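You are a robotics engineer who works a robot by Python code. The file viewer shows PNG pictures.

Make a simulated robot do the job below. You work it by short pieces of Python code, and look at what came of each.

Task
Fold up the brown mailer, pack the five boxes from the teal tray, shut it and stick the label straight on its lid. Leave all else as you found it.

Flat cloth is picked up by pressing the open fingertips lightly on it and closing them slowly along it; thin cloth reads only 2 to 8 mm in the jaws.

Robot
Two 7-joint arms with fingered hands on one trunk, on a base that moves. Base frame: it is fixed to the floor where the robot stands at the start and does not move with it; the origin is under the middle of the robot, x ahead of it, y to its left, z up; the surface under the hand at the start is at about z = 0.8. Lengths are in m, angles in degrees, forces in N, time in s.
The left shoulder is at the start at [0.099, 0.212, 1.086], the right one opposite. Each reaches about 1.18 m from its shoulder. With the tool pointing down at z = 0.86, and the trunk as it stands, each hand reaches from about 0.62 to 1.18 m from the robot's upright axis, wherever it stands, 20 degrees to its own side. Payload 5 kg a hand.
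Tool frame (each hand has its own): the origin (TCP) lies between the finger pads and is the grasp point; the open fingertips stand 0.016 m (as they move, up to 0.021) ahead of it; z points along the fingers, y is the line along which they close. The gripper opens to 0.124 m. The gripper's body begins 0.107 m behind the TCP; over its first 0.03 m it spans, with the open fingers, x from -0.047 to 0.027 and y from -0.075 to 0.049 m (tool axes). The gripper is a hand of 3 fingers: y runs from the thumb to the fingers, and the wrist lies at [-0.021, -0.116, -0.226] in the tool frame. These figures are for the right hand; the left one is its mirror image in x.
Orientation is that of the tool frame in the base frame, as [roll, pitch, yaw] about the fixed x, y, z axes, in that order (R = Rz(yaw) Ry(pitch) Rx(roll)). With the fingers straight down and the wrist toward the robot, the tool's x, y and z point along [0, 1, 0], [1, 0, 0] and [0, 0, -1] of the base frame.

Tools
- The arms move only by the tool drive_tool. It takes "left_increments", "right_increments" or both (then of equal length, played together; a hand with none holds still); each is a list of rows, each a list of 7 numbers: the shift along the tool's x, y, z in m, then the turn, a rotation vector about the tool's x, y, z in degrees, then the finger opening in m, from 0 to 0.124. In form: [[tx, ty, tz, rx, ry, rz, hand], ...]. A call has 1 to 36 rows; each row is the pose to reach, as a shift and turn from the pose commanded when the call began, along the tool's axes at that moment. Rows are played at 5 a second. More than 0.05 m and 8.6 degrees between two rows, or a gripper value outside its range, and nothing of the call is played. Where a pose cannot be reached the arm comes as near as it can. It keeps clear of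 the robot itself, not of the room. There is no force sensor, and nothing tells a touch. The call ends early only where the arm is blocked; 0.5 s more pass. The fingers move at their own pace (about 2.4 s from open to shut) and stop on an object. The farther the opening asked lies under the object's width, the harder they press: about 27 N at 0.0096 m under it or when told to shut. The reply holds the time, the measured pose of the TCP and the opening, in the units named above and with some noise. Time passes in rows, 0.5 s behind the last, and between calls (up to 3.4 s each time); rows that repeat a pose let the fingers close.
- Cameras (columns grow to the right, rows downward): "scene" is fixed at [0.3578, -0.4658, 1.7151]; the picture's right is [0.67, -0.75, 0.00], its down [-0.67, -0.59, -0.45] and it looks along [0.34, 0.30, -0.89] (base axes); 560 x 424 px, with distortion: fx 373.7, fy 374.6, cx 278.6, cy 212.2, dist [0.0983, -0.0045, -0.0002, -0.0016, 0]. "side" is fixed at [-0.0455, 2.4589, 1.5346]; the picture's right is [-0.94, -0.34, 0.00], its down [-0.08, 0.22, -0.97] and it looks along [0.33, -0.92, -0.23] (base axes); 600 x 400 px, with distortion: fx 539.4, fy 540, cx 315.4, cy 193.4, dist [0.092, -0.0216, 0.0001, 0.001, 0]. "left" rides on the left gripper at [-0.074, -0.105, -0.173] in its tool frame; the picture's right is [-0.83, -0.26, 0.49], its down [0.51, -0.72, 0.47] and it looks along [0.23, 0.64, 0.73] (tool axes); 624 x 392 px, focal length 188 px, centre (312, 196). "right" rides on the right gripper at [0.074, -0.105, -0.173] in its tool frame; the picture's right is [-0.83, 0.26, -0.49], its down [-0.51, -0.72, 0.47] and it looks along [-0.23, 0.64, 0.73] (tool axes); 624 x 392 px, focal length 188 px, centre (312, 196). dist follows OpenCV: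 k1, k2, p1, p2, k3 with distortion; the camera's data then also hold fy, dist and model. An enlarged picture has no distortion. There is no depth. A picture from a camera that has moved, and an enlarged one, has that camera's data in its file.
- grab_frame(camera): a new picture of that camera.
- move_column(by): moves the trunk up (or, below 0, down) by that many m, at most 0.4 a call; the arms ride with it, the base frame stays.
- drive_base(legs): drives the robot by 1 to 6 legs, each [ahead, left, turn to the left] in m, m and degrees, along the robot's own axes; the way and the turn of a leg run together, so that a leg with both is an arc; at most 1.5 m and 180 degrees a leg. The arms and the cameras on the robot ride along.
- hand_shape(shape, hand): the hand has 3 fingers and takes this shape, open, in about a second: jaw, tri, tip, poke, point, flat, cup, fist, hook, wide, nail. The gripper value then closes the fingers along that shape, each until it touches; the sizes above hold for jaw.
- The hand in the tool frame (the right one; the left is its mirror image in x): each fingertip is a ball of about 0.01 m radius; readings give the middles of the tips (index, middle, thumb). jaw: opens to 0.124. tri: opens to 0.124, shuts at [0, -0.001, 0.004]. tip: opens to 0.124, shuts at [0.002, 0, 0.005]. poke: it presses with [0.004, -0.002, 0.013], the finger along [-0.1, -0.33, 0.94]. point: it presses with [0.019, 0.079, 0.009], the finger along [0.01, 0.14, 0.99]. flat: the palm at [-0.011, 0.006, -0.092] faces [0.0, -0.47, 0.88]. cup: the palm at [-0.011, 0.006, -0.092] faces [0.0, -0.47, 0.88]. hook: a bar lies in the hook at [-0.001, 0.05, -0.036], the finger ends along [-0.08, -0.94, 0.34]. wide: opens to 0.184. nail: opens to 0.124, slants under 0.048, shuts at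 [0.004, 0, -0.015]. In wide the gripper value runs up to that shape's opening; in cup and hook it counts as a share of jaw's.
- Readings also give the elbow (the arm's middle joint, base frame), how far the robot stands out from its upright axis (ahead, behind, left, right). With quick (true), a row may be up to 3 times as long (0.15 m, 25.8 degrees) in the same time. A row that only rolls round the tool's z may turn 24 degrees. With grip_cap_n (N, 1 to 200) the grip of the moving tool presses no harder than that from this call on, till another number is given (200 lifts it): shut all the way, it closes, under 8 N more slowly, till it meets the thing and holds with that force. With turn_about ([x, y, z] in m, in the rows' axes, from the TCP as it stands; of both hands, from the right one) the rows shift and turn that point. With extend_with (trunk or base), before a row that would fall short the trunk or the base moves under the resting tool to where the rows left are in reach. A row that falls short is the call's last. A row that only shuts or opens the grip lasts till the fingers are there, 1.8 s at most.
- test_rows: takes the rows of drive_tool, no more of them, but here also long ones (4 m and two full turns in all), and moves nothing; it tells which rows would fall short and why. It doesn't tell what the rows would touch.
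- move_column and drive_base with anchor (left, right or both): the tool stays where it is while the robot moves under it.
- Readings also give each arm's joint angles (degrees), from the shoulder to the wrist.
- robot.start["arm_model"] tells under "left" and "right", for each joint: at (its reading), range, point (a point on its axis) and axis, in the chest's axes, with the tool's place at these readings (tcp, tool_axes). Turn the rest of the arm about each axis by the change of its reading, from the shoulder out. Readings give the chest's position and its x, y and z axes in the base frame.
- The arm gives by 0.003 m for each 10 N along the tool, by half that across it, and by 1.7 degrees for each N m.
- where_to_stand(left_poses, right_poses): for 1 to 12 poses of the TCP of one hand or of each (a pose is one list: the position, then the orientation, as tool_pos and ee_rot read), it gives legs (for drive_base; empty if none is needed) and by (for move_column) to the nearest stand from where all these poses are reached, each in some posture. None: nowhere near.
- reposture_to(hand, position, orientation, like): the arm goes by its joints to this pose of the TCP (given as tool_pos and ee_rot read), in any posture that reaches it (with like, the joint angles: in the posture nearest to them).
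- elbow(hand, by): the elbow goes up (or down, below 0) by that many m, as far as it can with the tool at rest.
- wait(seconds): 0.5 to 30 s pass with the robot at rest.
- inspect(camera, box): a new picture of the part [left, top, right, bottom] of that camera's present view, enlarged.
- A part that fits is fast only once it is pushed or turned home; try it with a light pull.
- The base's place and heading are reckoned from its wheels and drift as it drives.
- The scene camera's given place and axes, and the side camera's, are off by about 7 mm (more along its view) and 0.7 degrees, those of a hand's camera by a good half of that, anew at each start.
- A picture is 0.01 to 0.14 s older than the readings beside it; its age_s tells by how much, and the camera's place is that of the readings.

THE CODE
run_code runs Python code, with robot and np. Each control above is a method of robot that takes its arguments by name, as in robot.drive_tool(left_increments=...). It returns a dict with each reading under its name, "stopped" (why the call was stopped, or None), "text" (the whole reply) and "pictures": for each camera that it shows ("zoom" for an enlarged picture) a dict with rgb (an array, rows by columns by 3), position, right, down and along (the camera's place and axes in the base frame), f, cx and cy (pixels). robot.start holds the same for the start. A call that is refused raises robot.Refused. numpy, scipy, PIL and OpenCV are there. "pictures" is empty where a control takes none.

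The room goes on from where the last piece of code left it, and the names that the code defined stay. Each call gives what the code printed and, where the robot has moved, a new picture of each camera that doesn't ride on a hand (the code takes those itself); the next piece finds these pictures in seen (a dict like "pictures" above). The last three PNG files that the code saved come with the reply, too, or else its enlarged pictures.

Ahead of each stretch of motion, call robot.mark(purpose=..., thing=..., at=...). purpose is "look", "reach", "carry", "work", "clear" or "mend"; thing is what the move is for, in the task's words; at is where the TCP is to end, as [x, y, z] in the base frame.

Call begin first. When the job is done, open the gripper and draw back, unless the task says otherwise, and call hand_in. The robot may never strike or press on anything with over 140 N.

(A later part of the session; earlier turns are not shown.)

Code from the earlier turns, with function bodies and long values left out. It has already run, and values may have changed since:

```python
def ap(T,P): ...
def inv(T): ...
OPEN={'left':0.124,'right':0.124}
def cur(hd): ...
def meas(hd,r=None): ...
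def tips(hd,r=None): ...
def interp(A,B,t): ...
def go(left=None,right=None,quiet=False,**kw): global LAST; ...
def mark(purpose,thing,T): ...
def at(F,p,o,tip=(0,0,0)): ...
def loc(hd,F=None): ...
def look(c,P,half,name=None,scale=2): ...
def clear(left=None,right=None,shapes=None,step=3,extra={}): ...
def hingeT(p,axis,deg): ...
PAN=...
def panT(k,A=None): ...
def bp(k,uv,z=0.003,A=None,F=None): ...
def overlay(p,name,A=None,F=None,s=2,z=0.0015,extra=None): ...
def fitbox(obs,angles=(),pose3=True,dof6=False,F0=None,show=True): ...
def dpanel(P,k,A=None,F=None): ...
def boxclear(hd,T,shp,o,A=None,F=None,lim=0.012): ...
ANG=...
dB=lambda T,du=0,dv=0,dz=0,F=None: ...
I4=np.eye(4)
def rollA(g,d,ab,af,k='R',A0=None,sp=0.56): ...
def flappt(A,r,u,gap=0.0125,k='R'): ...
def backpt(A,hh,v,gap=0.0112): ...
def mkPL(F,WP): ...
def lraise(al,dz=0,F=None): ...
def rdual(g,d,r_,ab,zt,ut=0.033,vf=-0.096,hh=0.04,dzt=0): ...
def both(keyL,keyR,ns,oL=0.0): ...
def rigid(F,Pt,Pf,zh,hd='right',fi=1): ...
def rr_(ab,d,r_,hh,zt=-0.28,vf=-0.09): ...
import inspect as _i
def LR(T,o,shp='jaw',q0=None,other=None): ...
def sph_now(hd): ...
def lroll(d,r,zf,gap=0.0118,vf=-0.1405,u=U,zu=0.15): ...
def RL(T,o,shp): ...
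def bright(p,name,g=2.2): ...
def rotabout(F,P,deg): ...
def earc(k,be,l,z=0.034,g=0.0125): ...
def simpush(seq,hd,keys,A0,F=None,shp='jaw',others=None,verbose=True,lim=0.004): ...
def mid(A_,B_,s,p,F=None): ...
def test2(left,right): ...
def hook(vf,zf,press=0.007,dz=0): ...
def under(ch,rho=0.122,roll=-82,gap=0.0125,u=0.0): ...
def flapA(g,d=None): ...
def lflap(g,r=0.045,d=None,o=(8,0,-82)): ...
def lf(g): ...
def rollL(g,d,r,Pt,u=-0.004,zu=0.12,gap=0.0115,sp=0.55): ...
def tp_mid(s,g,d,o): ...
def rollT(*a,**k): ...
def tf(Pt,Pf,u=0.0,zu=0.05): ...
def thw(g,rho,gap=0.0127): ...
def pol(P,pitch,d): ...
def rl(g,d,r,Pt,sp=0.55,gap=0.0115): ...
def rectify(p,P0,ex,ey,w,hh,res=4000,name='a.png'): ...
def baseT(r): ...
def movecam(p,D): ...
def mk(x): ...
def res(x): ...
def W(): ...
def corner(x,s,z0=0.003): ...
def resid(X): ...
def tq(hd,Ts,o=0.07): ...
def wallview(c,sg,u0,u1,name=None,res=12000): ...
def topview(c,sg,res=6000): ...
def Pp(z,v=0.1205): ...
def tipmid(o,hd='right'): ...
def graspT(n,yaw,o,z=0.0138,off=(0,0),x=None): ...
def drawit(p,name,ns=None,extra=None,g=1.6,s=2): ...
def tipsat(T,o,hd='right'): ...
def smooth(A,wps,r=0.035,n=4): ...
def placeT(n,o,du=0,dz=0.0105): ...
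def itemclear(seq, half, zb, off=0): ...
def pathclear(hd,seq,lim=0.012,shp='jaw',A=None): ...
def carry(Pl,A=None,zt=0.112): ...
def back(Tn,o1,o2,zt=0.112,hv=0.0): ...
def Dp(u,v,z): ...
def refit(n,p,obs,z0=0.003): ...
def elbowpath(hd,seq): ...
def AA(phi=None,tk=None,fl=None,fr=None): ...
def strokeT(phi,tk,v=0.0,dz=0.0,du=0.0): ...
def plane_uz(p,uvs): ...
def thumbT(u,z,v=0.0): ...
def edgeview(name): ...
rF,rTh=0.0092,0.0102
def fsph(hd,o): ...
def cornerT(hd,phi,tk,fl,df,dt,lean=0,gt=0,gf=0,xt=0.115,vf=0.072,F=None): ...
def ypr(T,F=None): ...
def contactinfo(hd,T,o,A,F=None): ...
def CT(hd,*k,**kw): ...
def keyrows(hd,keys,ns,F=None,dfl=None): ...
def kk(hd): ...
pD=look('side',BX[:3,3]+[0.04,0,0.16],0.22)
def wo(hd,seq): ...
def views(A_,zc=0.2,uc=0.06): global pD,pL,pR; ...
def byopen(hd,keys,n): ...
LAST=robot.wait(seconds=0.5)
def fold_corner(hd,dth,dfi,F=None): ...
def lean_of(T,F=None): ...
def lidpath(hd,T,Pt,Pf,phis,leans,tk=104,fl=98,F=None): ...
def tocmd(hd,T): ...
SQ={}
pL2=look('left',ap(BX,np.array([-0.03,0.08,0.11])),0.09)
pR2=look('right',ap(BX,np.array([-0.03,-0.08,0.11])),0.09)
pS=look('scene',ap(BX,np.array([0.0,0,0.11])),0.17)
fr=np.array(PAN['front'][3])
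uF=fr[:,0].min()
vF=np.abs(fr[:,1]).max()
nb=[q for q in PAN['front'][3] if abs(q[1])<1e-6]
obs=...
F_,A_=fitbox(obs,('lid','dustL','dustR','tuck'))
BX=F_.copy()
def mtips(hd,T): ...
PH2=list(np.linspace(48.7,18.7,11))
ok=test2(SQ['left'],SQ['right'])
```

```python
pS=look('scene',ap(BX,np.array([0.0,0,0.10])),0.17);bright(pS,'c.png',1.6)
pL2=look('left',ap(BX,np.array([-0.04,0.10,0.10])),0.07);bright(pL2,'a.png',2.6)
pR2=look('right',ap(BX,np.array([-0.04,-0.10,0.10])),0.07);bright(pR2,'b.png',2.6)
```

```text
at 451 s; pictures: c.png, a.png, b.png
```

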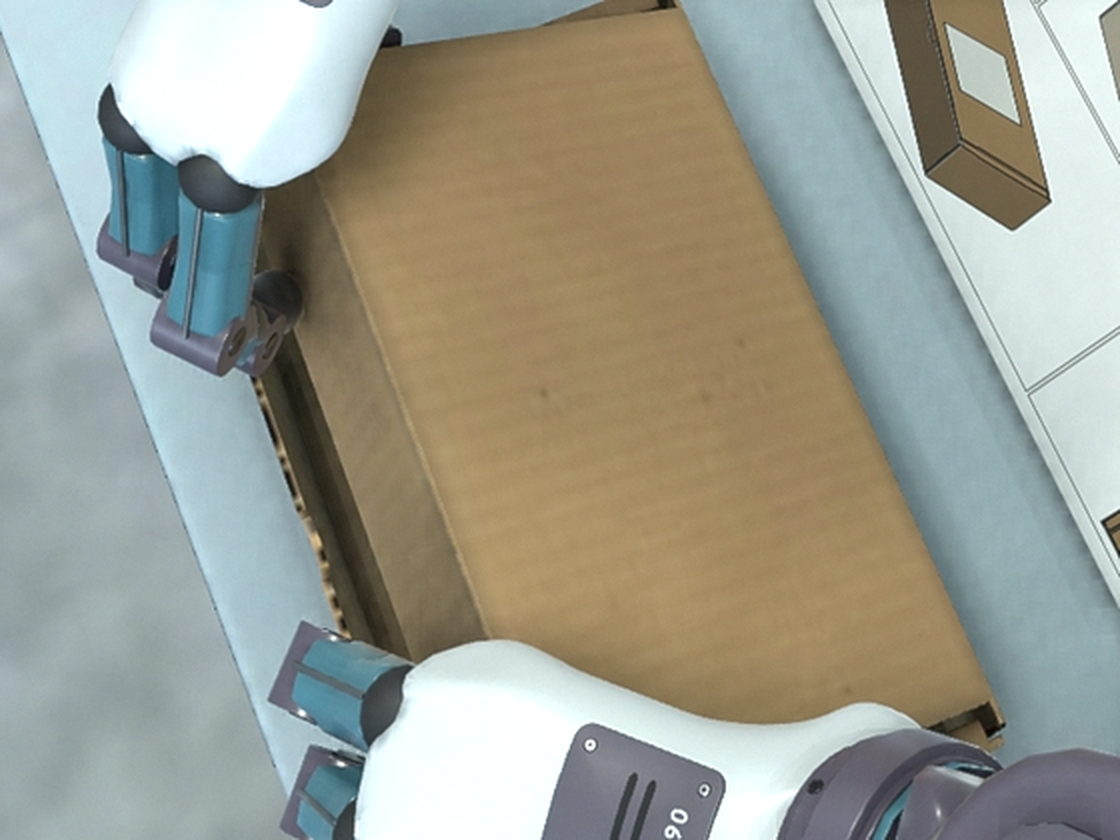

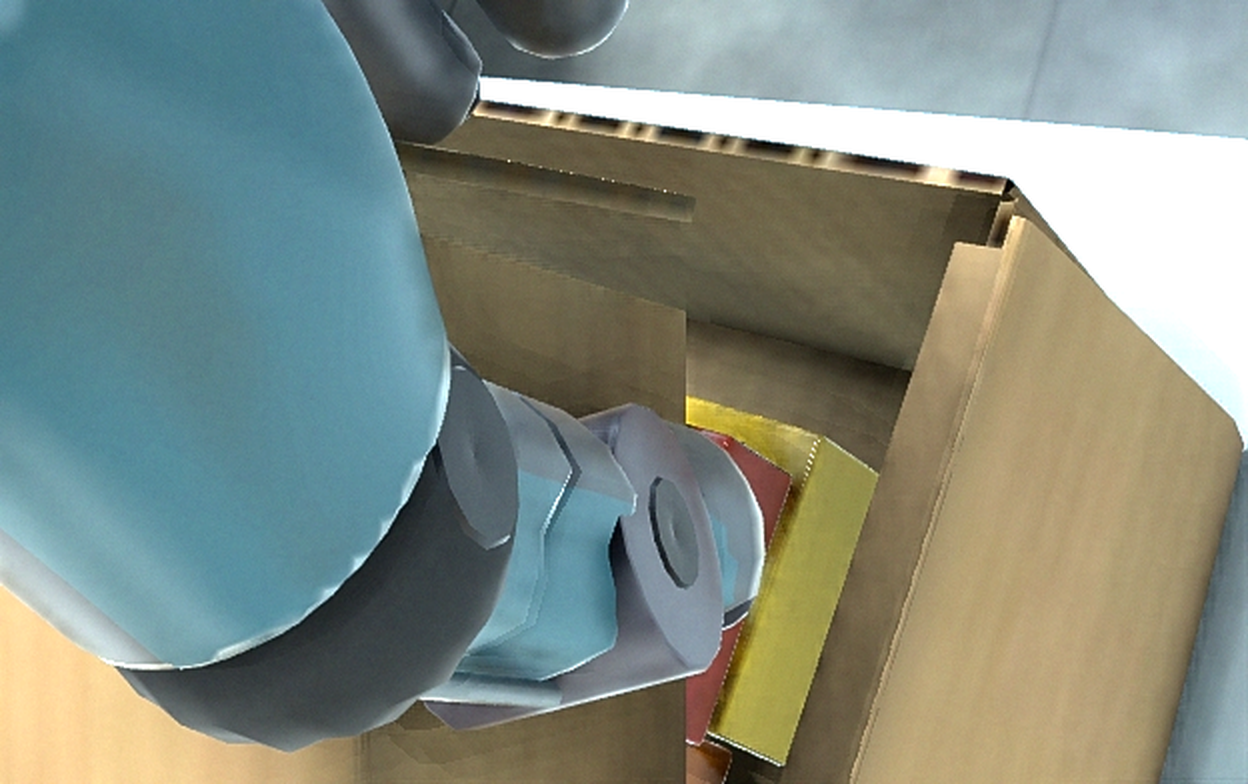

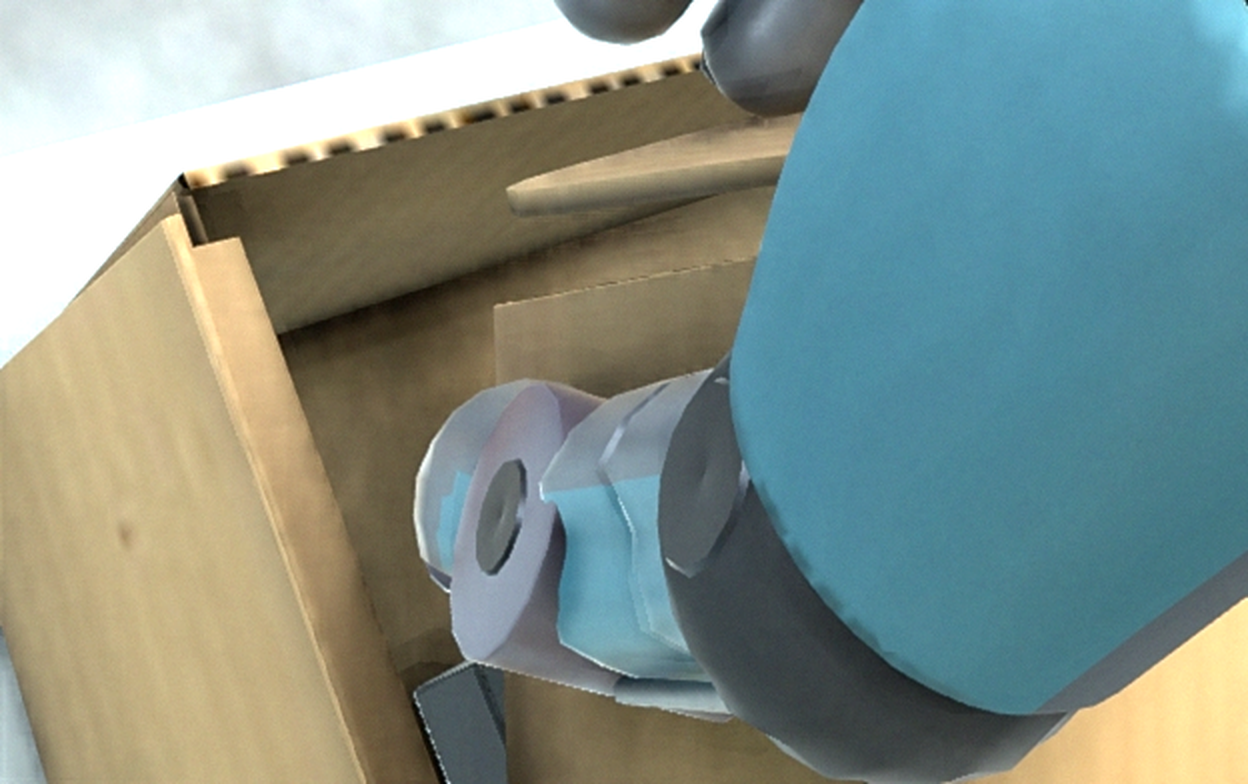

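```python
obs=[('front',(uF,vF,0.0015),pL2,(1008,186),2),('front',(uF,-vF,0.0015),pR2,(183,180),2),
('dustL',(0.285,0.1805,0.0015),pL2,(686,311),2),('dustR',(0.285,-0.1805,0.0015),pR2,(495,304),2),
('lid',(0.155,0.118,0),pS,(681,9),2),('lid',(0.155,-0.118,0),pS,(991,701),2),('lid',(0.315,0.118,0),pD,(396,168),2),
('tuck',(0.378,0.105,0.0015),pL2,(694,210),2),('tuck',(0.378,-0.105,0.0015),pR2,(509,200),2),('tuck',(0.378,0.105,0.0015),pD,(460,338),2),
('front',(-0.144,0,0.0015),pD,(668,403),2)]
F_,A_=fitbox(obs,('lid','dustL','dustR','tuck'));print(180-A_['lid']-A_['back'])
def state(F_,A_):
    for hd in('left','right'):
        k='dustL' if hd=='left' else 'dustR';tp=tips(hd)
        print(hd,'thumb x,d,h',((np.abs(ap(inv(F_@panT(k,A_)),tp[2]))-[.155,.118,0])*1000).round(1),'fingers d,v,h',((ap(inv(F_@panT('tuck',A_)),tp[:2])-[.315,0,0])*1000).round(1).tolist(),loc(hd,F_).round(4).tolist())
    print('tuck tip',bp('tuck',(0.381,0),0.0015,A_,I4),'crease',bp('tuck',(0.315,0),0.0015,A_,I4))
state(F_,A_)
overlay(pL2,'a.png',A_,F_);overlay(pS,'b.png',A_,F_);overlay(pD,'c.png',A_,F_)
```

```text
pose [ 0.1212 -0.8184  0.    ] [ 0. -0. -1.] {'lid': np.float64(61.1), 'dustL': np.float64(-24.0), 'dustR': np.float64(101.9), 'tuck': np.float64(108.8)} res mm [ 6.2  1.8 22.8  1.2  5.6  0.8  6.1  2.6  3.6  2.   6.1]
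32.68081127412661
left thumb x,d,h [113.1 -12.9  35. ] fingers d,v,h [[54.1, 84.6, -22.8], [49.1, 67.0, -8.5]] [[-0.0854, 0.0846, 0.115], [-0.0703, 0.067, 0.1164], [-0.0286, 0.1198, 0.1062]]
right thumb x,d,h [121.3  40.4   6.4] fingers d,v,h [[56.9, -77.8, -25.3], [50.7, -59.6, -11.5]] [[-0.0885, -0.0778, 0.113], [-0.0735, -0.0596, 0.1156], [-0.0384, -0.1174, 0.1062]]
tuck tip [-0.0646  0.      0.0977] crease [-0.0488  0.      0.1617]
at 451 s; pictures: a.png, b.png, c.png
```

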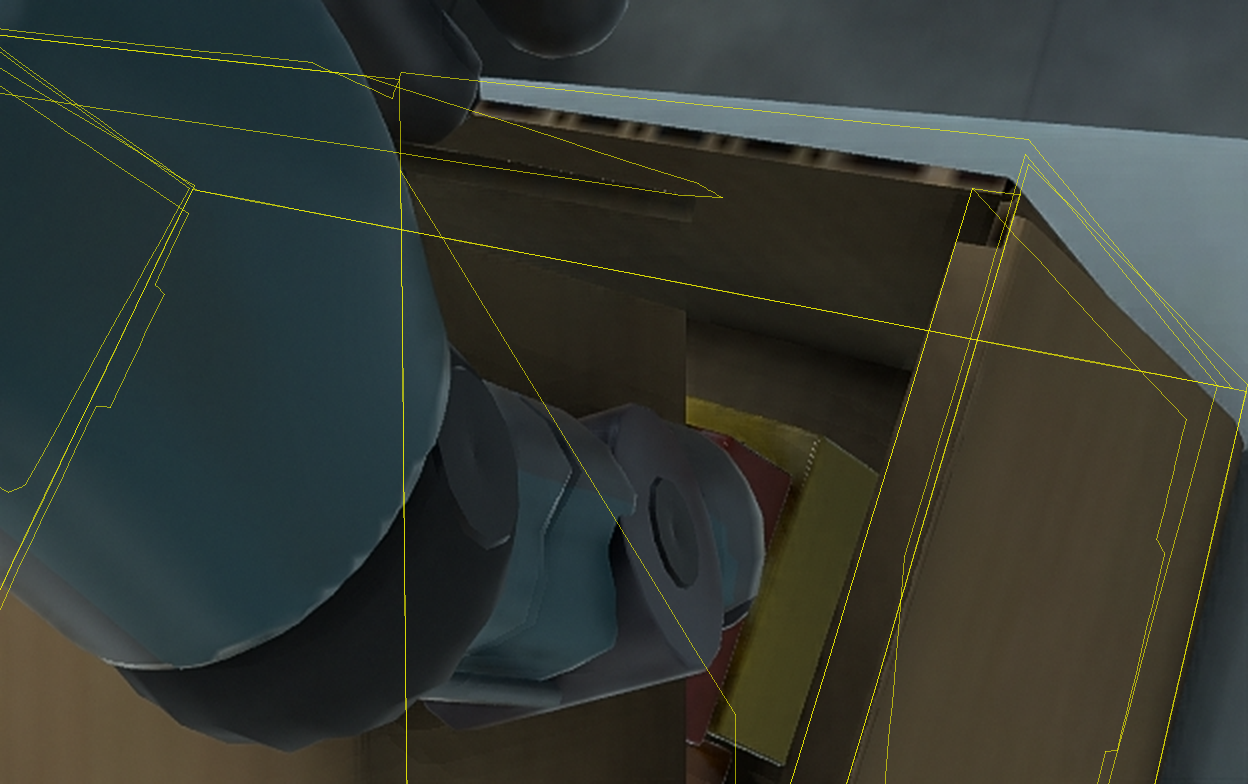

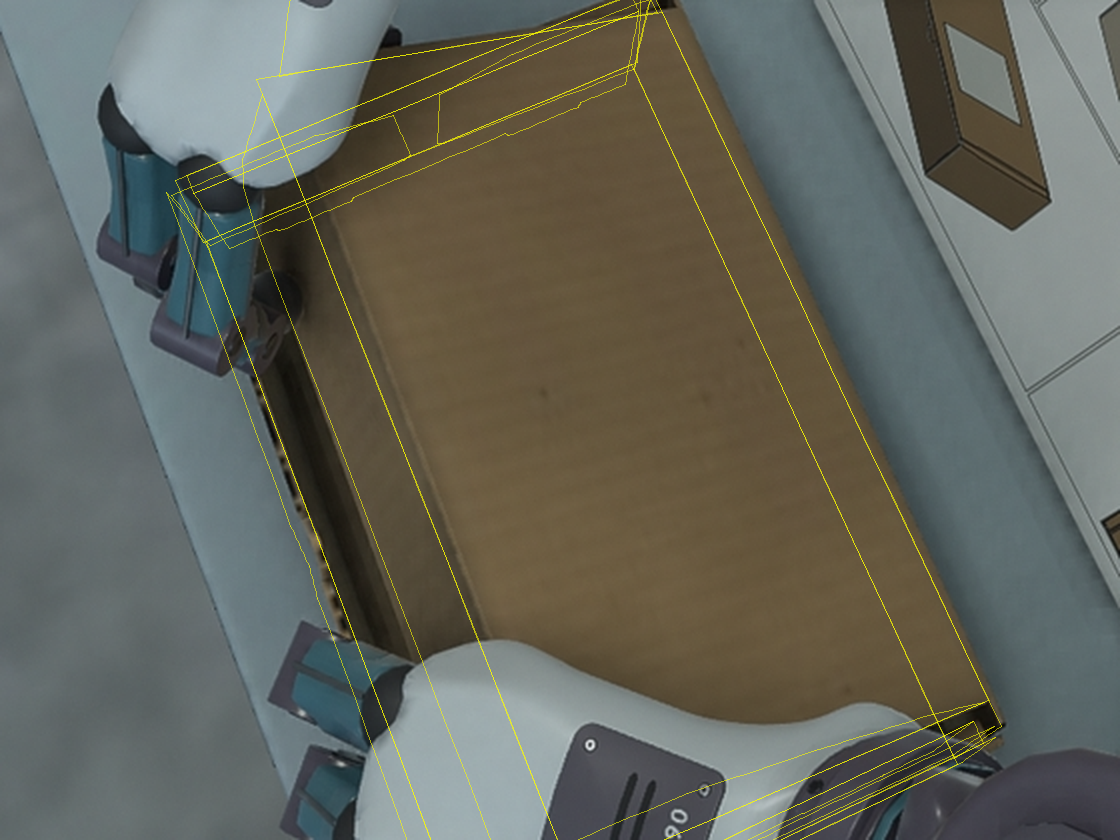

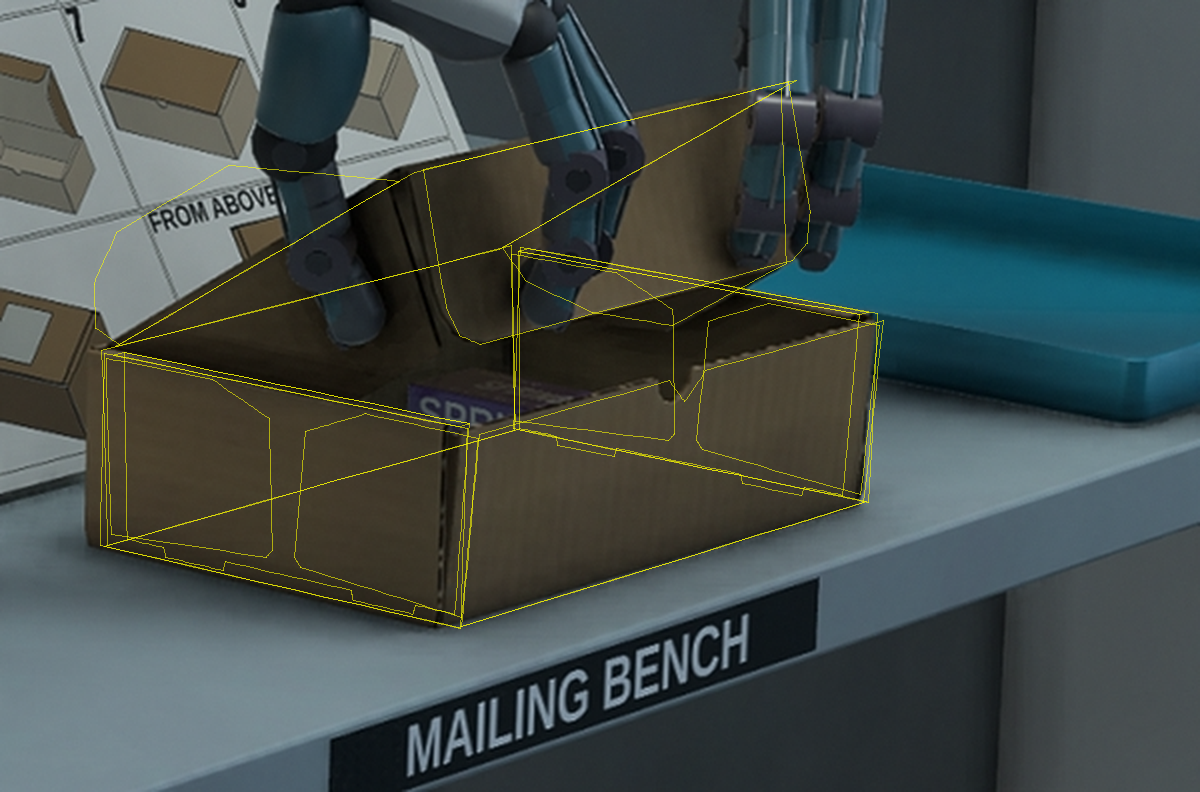

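```python
ANG.update(AA(33,107,105,102))
F_,A_=fitbox(obs,('lid','dustL','dustR','tuck'));print(180-A_['lid']-A_['back'])
state(F_,A_)
overlay(pL2,'a.png',A_,F_);overlay(pS,'b.png',A_,F_);overlay(pD,'c.png',A_,F_)
```

```text
pose [ 0.1241 -0.8184 -0.    ] [ 0.  -0.  -2.3] {'lid': np.float64(61.0), 'dustL': np.float64(105.3), 'dustR': np.float64(100.5), 'tuck': np.float64(105.5)} res mm [2.6 0.1 1.  1.4 0.4 1.6 1.2 2.  0.1 0.9 2.6]
32.82911484571319
left thumb x,d,h [117.8  37.5   9.9] fingers d,v,h [[57.3, 82.5, -24.3], [51.4, 65.3, -9.9]] [[-0.0902, 0.0825, 0.115], [-0.0747, 0.0653, 0.1164], [-0.0343, 0.1191, 0.1062]]
right thumb x,d,h [121.3  40.8   6.4] fingers d,v,h [[59.1, -79.9, -23.0], [52.2, -61.3, -9.9]] [[-0.0895, -0.0799, 0.113], [-0.075, -0.0613, 0.1156], [-0.0385, -0.1183, 0.1062]]
tuck tip [-0.0682  0.      0.0991] crease [-0.0485  0.      0.1621]
at 451 s; pictures: a.png, b.png, c.png
```

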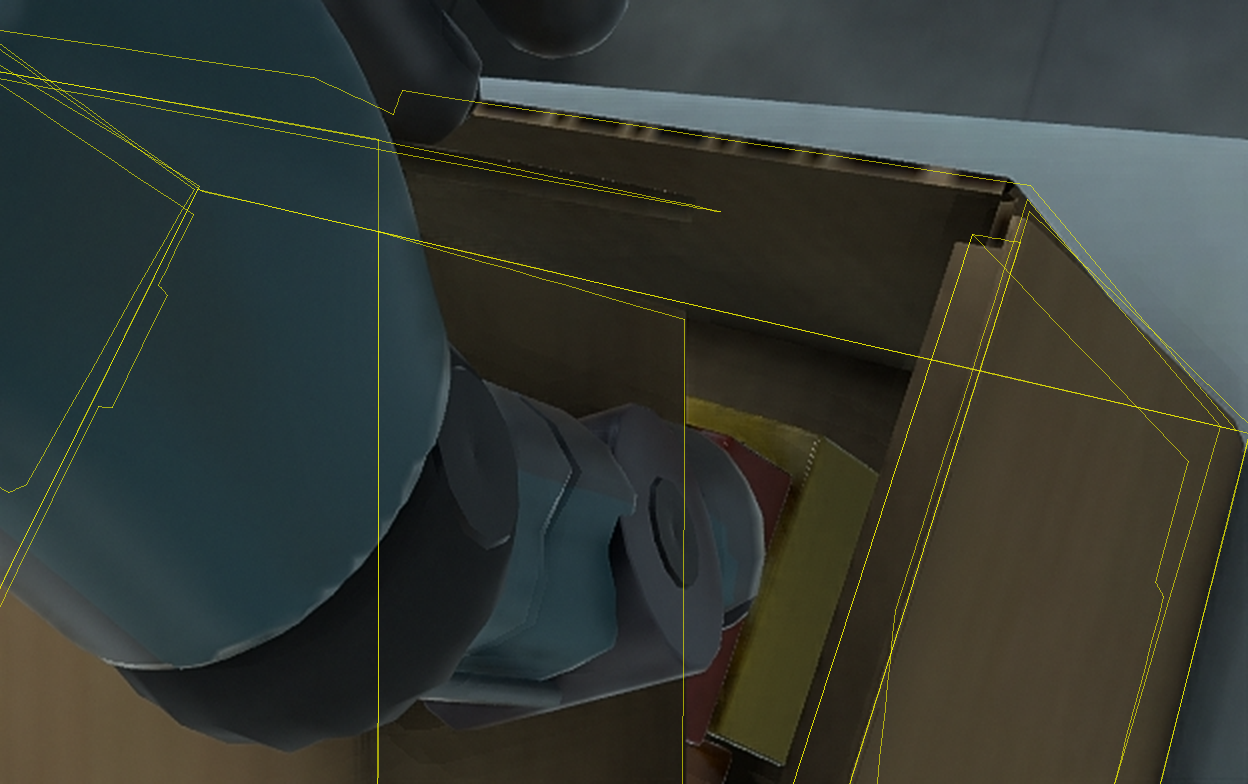

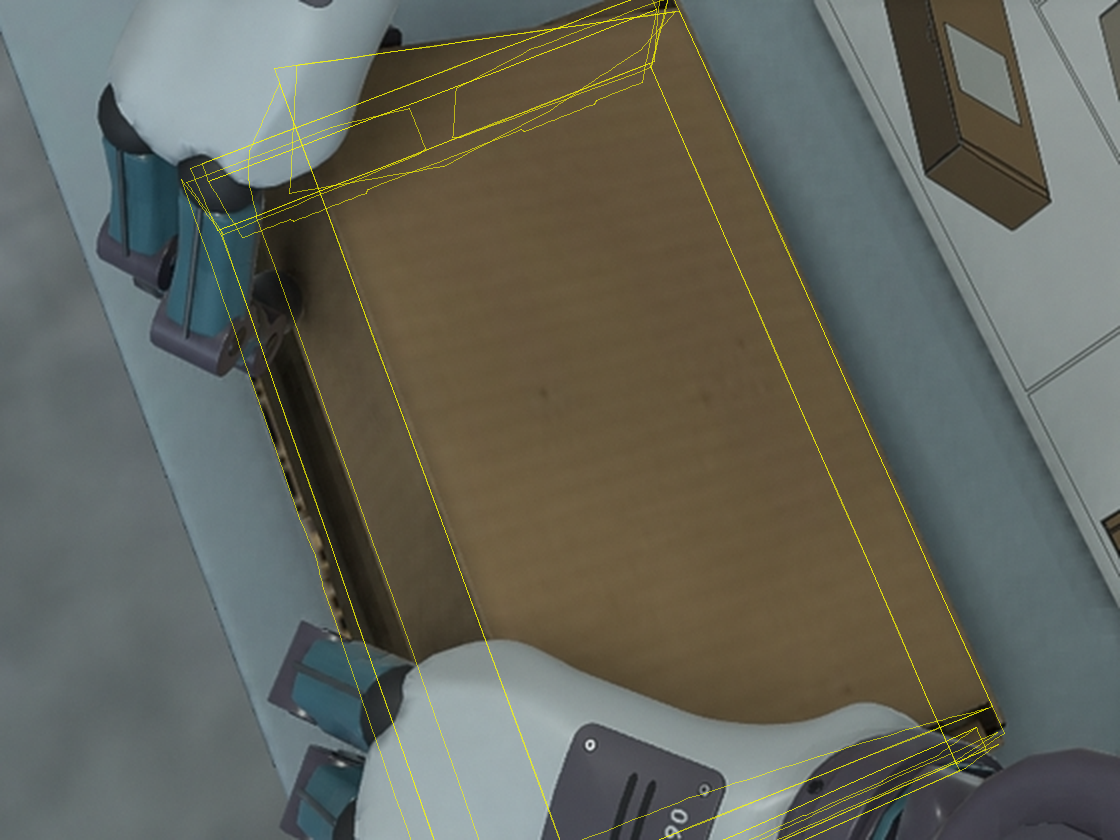

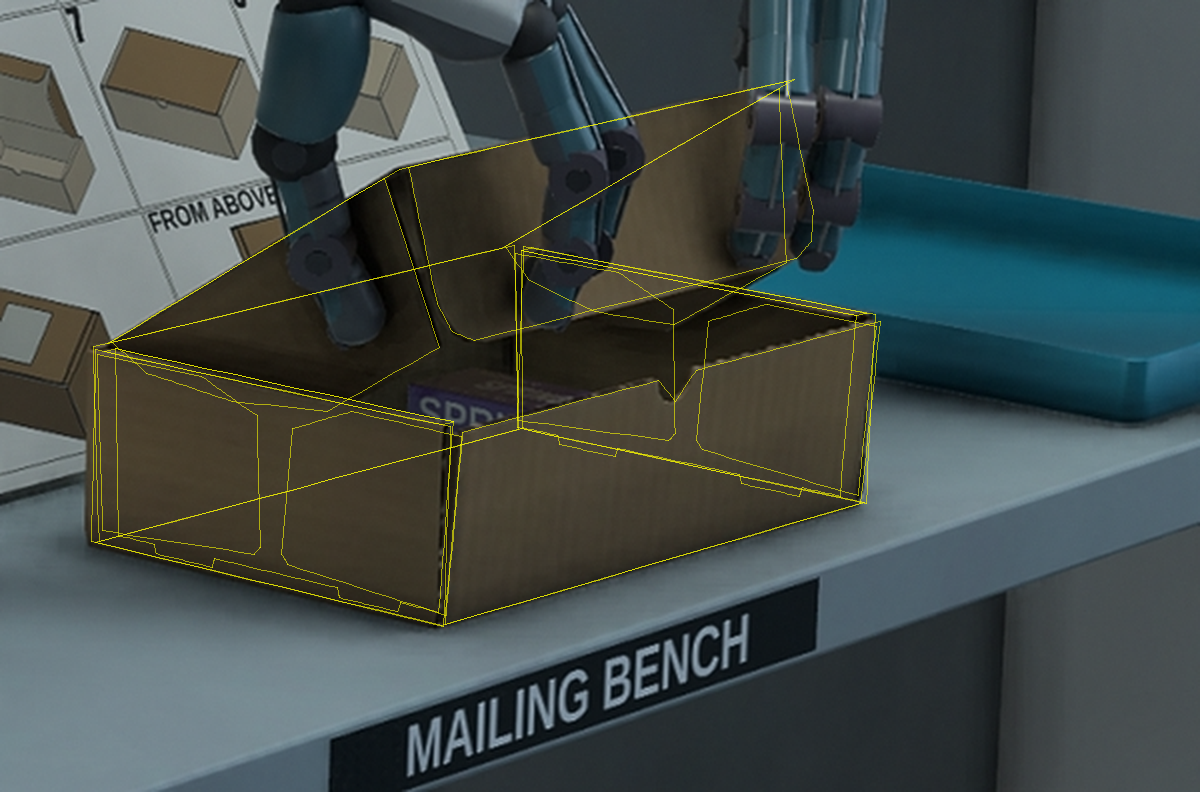

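```python
BX=F_.copy();ANG.update(A_)
PH3=list(np.linspace(32.8,23.8,4));MO={hd:(cur(hd)[:3,3]-meas(hd)[:3,3],meas(hd)[:3,:3].T@cur(hd)[:3,:3]) for hd in('left','right')}
for hd in('left','right'):
    M=meas(hd);tp=tips(hd);l0=lean_of(M)
    Ts,a,b=lidpath(hd,M,tp[2],tp[1],PH3,np.linspace(l0,-9,4),106,102)
    if hd=='right':
        Ts=[dB(T,0,-0.001*(i+1),0) for i,T in enumerate(Ts)]
        T=Ts[-1];pf,pt=ap(T,b),ap(T,a);ax=np.cross([0,0,1.],pt-pf);ax/=np.linalg.norm(ax)
        Ts.append(hingeT(pf,ax,4.0)@T)
    SQ[hd]=[(tocmd(hd,interp(M,Ts[0],0.5)),OPEN[hd])]+[(tocmd(hd,T),OPEN[hd]) for T in Ts]
    print(hd,l0,ap(inv(BX),mtips(hd,Ts[-1])).round(4).tolist())
ok=test2(SQ['left'],SQ['right'])
if ok:
    mark('work','lid of the brown mailer',SQ['right'][-1][0])
    go(SQ['left'],SQ['right'])
    for hd in('left','right'): print(hd,loc(hd).round(4).tolist(),np.round(LAST[hd+'_fingertips'],4).tolist())
    views(AA(24.5,105,104,97),0.09,-0.04)
```

```text
left -3.8828986246396404 [[-0.0939, 0.0824, 0.0963], [-0.0787, 0.065, 0.0932], [-0.038, 0.1193, 0.089]]
right -3.218894538050303 [[-0.093, -0.0831, 0.0936], [-0.0788, -0.0641, 0.0925], [-0.0425, -0.1212, 0.0834]]
every row is in reach
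["left joints allow a turn about the tool's z of: [260.0, -70.0]", "right joints allow a turn about the tool's z of: [70.0, -280.0]"]
left pos [ 0.0636 -0.7166  0.0981] err mm [-1.   4.1  2.2] rot err [-0.7 -0.2  0.9] w 0.0454 jaw q [119, 35, -123, 91, -39, 74, 75] elb [-0.06 -0.38  0.51]
   tips [[0.0326, -0.7301, 0.0977], [0.046, -0.7489, 0.0949], [0.0883, -0.6954, 0.0924]]
right pos [ 0.0558 -0.914   0.0978] err mm [-0.7  0.4  7. ] rot err [-0.3 -0.9  0.3] w 0.046 jaw q [84, 37, -72, 92, -65, 89, 98] elb [-0.11 -1.32  0.31]
   tips [[0.0273, -0.8973, 0.0986], [0.0426, -0.8807, 0.0968], [0.0772, -0.9385, 0.0893]]
t 452.6 stopped None
left [[-0.095, 0.0846, 0.0977], [-0.0808, 0.0664, 0.0949], [-0.0407, 0.1215, 0.0924]] [[-0.0082, 0.0325, 0.0047], [0.015, 0.0334, 0.0047], [-0.0009, -0.0329, 0.0026]]
right [[-0.0935, -0.0827, 0.0986], [-0.0789, -0.0655, 0.0968], [-0.0421, -0.1218, 0.0893]] [[0.008, 0.0316, 0.0052], [-0.0146, 0.0323, 0.0052], [0.0017, -0.0334, 0.0032]]
at 453 s; pictures: scene, side, a.png, b.png, c.png
```

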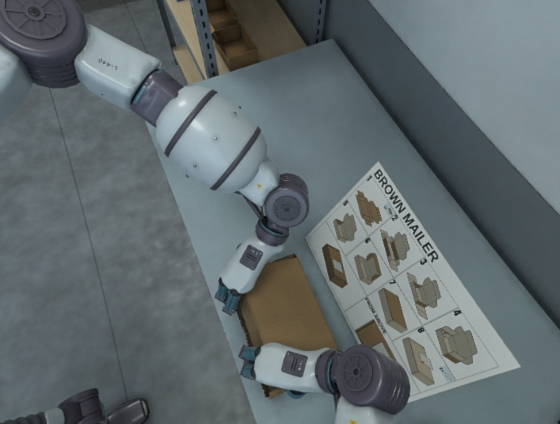

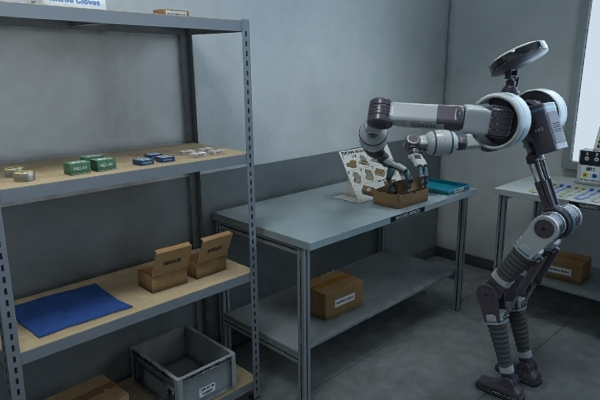

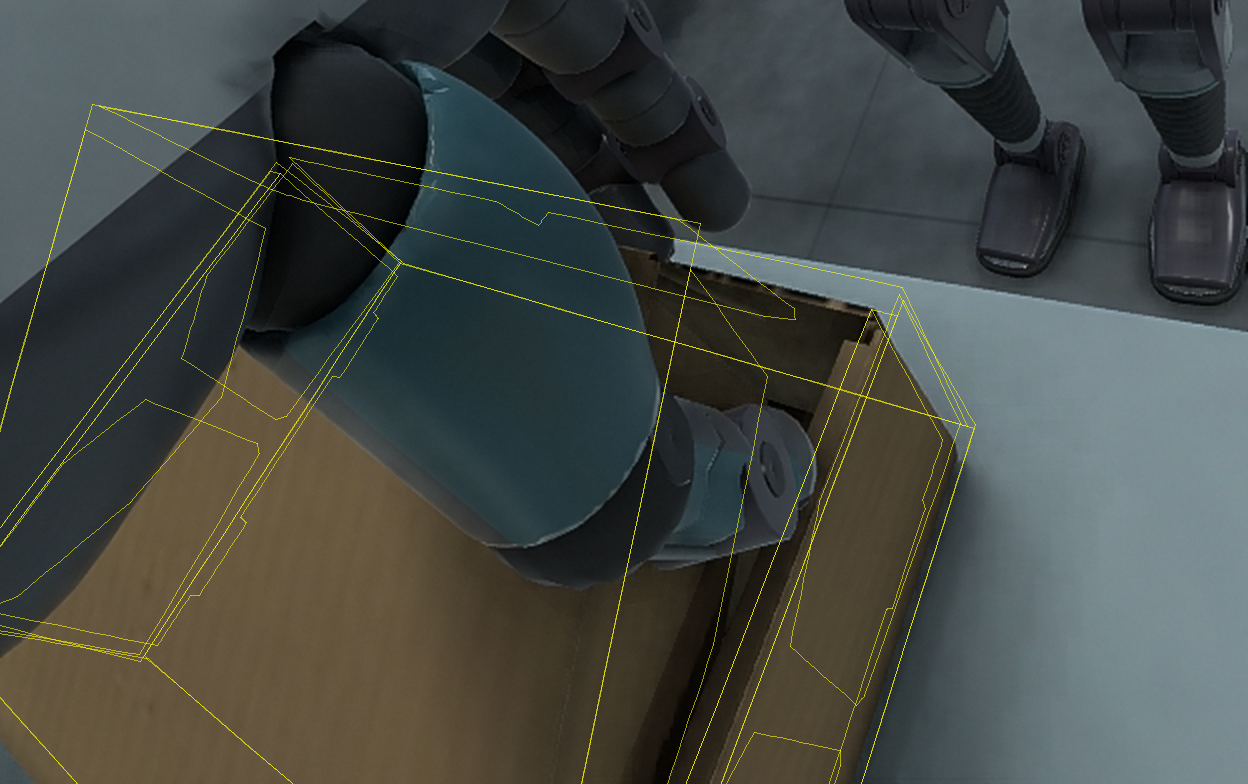

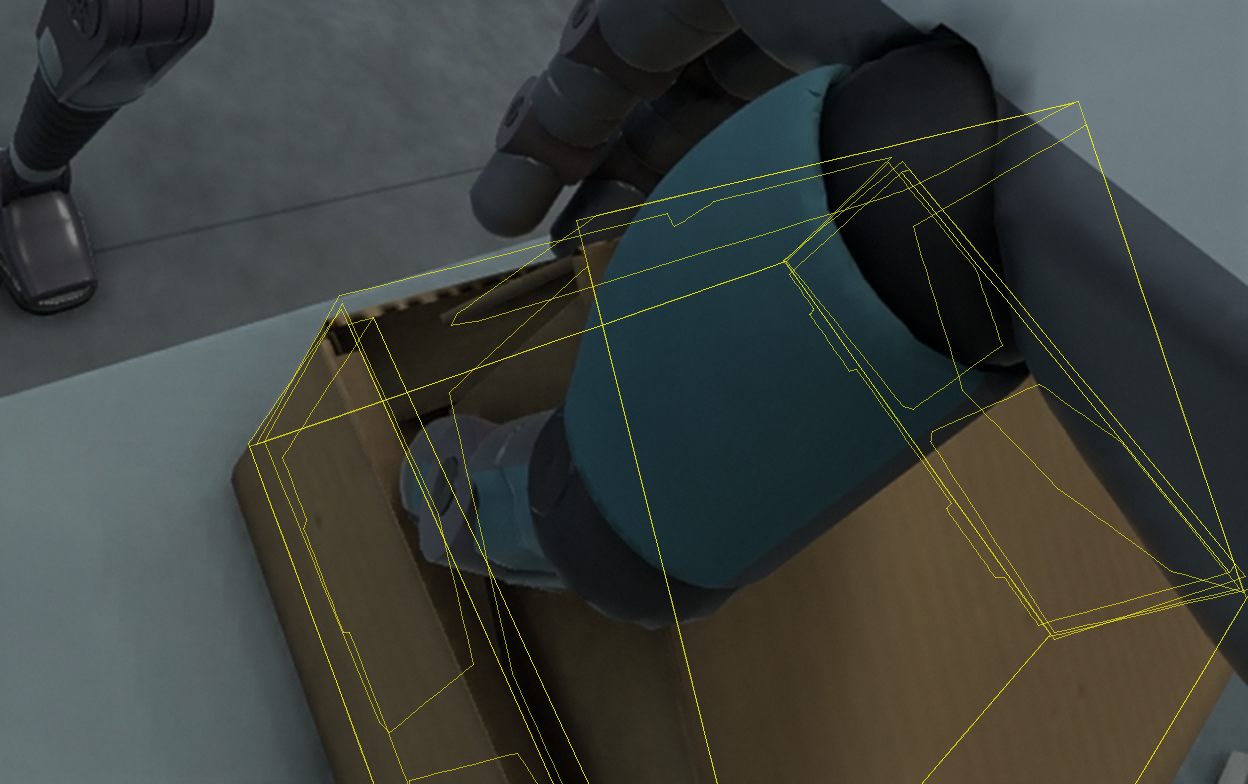

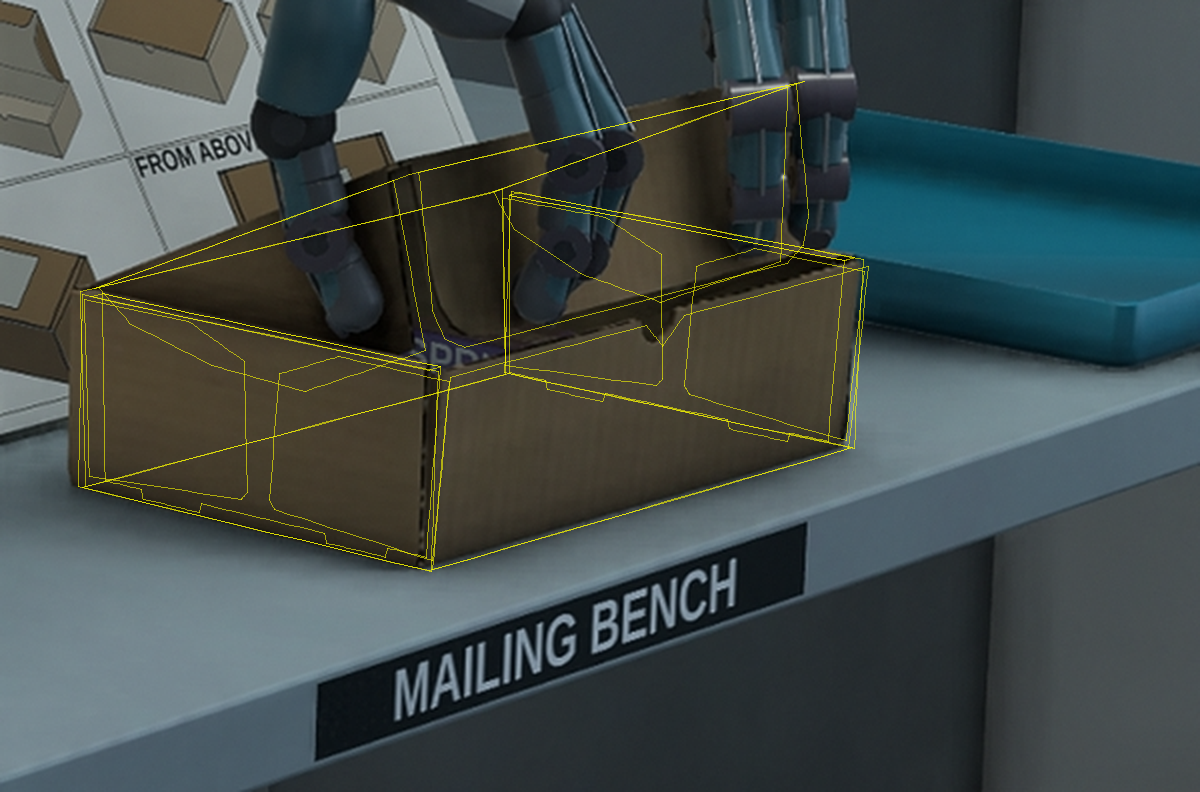

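```python
pS=look('scene',ap(BX,np.array([0.0,0,0.10])),0.18);bright(pS,'c.png',1.6)
pL2=look('left',ap(BX,np.array([-0.05,0.10,0.09])),0.06);bright(pL2,'a.png',2.8)
pR2=look('right',ap(BX,np.array([-0.05,-0.10,0.09])),0.06);bright(pR2,'b.png',2.8)
```

```text
at 453 s; pictures: c.png, a.png, b.png
```

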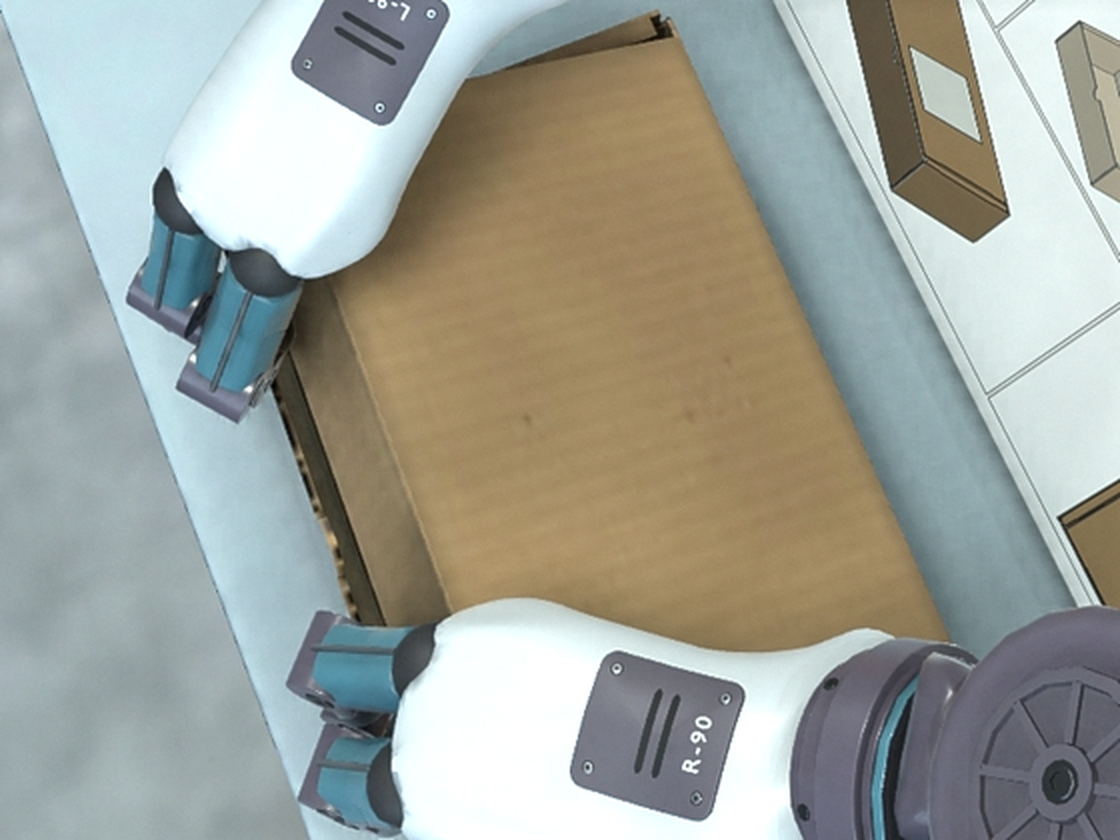

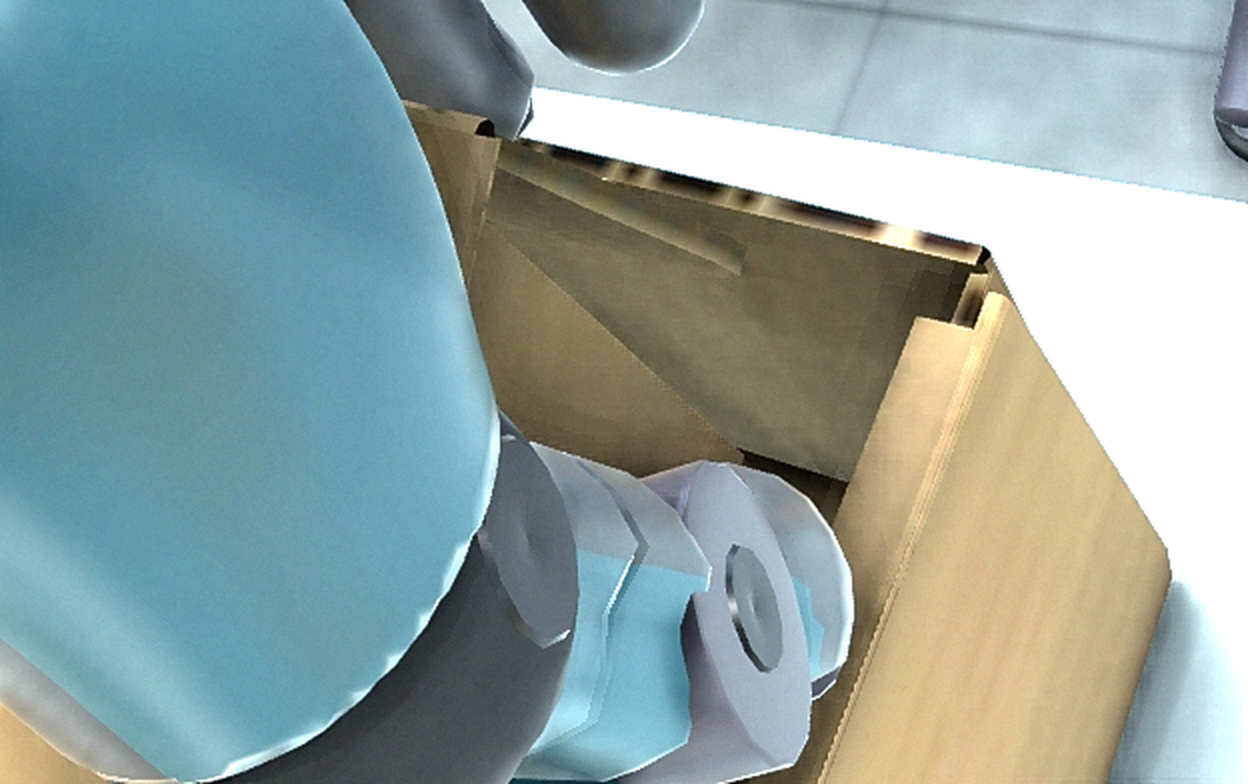

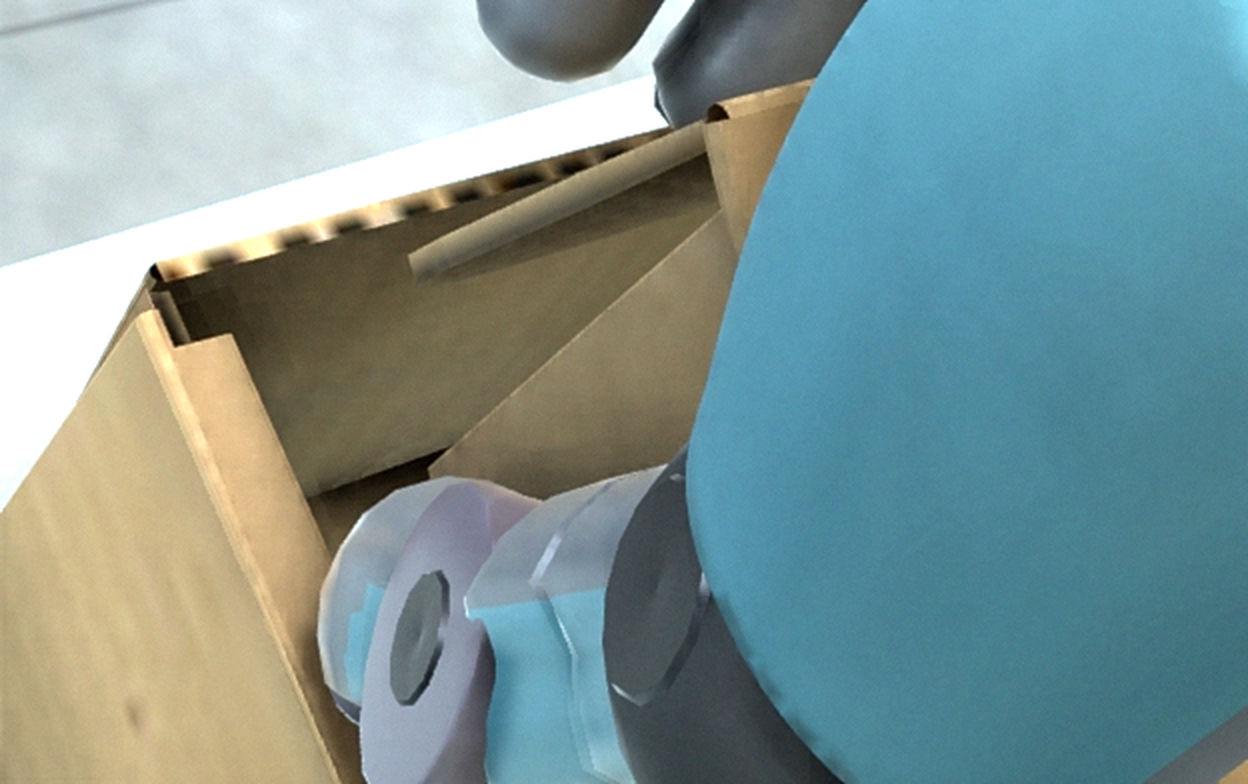

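```python
ANG.update(AA(26,100,102,100))
obs=[('front',(uF,vF,0.0015),pL2,(984,256),2),('front',(uF,-vF,0.0015),pR2,(156,272),2),
('dustL',(0.285,0.1805,0.0015),pL2,(742,452),2),('dustR',(0.285,-0.1805,0.0015),pR2,(430,468),2),
('lid',(0.155,0.118,0),pS,(679,37),2),('lid',(0.315,0.118,0),pD,(392,160),2),('tuck',(0.315,0.113,0.0015),pL2,(492,135),2),('tuck',(0.315,-0.113,0.0015),pR2,(712,120),2),
('tuck',(0.376,0.108,0.0015),pL2,(742,260),2),('tuck',(0.376,-0.108,0.0015),pR2,(412,268),2),('tuck',(0.378,0.105,0.0015),pD,(458,330),2),
('front',(-0.144,0,0.0015),pD,(655,345),2)]
F_,A_=fitbox(obs,('lid','dustL','dustR','tuck'));print(180-A_['lid']-A_['back'])
state(F_,A_)
overlay(pL2,'a.png',A_,F_);overlay(pS,'b.png',A_,F_);overlay(pR2,'c.png',A_,F_)
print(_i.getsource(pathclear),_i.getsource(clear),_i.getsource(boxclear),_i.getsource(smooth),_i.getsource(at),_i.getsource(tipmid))
```

```text
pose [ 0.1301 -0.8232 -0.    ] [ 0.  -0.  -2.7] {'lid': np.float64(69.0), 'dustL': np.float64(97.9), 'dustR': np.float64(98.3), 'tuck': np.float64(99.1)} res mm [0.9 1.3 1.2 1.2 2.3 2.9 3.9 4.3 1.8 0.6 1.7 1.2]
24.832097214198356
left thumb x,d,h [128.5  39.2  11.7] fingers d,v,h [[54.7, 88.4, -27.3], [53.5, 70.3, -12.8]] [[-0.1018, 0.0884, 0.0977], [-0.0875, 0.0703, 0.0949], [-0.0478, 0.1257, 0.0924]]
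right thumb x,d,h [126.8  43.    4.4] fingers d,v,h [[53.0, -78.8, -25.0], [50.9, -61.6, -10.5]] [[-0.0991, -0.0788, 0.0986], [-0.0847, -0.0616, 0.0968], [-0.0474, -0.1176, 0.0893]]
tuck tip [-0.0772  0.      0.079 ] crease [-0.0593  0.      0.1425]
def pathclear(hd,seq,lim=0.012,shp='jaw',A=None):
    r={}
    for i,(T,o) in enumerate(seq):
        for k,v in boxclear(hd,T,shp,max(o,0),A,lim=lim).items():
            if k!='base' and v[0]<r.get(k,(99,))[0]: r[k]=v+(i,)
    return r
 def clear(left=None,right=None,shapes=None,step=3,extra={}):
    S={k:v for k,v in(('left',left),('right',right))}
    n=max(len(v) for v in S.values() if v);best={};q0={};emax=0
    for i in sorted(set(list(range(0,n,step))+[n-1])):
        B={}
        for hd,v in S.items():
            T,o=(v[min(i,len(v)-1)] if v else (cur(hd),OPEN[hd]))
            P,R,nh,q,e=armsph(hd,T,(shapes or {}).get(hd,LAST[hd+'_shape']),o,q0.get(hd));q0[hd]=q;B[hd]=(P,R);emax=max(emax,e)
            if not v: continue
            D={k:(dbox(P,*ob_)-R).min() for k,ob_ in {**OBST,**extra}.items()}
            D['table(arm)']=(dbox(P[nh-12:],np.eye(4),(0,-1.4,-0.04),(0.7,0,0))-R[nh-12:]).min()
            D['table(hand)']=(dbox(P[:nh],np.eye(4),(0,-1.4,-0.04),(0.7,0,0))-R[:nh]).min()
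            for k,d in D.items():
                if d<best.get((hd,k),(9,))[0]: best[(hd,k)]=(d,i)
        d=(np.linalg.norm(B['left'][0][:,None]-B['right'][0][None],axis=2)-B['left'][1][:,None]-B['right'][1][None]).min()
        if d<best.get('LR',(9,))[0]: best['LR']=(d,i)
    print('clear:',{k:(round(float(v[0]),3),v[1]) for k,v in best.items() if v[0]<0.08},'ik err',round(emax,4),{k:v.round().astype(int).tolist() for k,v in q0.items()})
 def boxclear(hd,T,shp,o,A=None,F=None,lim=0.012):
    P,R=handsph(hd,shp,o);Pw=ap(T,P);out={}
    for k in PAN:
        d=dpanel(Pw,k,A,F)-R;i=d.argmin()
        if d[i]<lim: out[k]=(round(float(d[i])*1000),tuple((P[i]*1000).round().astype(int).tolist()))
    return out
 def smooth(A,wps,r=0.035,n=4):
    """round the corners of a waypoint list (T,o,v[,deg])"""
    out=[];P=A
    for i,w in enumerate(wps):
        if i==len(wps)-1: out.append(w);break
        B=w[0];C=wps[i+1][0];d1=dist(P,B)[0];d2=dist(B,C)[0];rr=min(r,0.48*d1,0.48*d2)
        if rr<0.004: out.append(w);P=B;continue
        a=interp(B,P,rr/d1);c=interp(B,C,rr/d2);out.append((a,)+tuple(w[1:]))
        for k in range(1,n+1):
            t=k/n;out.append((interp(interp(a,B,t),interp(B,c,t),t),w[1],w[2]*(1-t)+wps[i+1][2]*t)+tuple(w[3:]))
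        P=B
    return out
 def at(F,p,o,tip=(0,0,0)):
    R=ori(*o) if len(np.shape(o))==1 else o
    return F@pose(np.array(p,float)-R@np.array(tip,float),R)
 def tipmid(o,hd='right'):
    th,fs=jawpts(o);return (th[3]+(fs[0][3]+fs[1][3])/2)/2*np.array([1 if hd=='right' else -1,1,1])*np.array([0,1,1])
at 453 s; pictures: a.png, b.png, c.png
```

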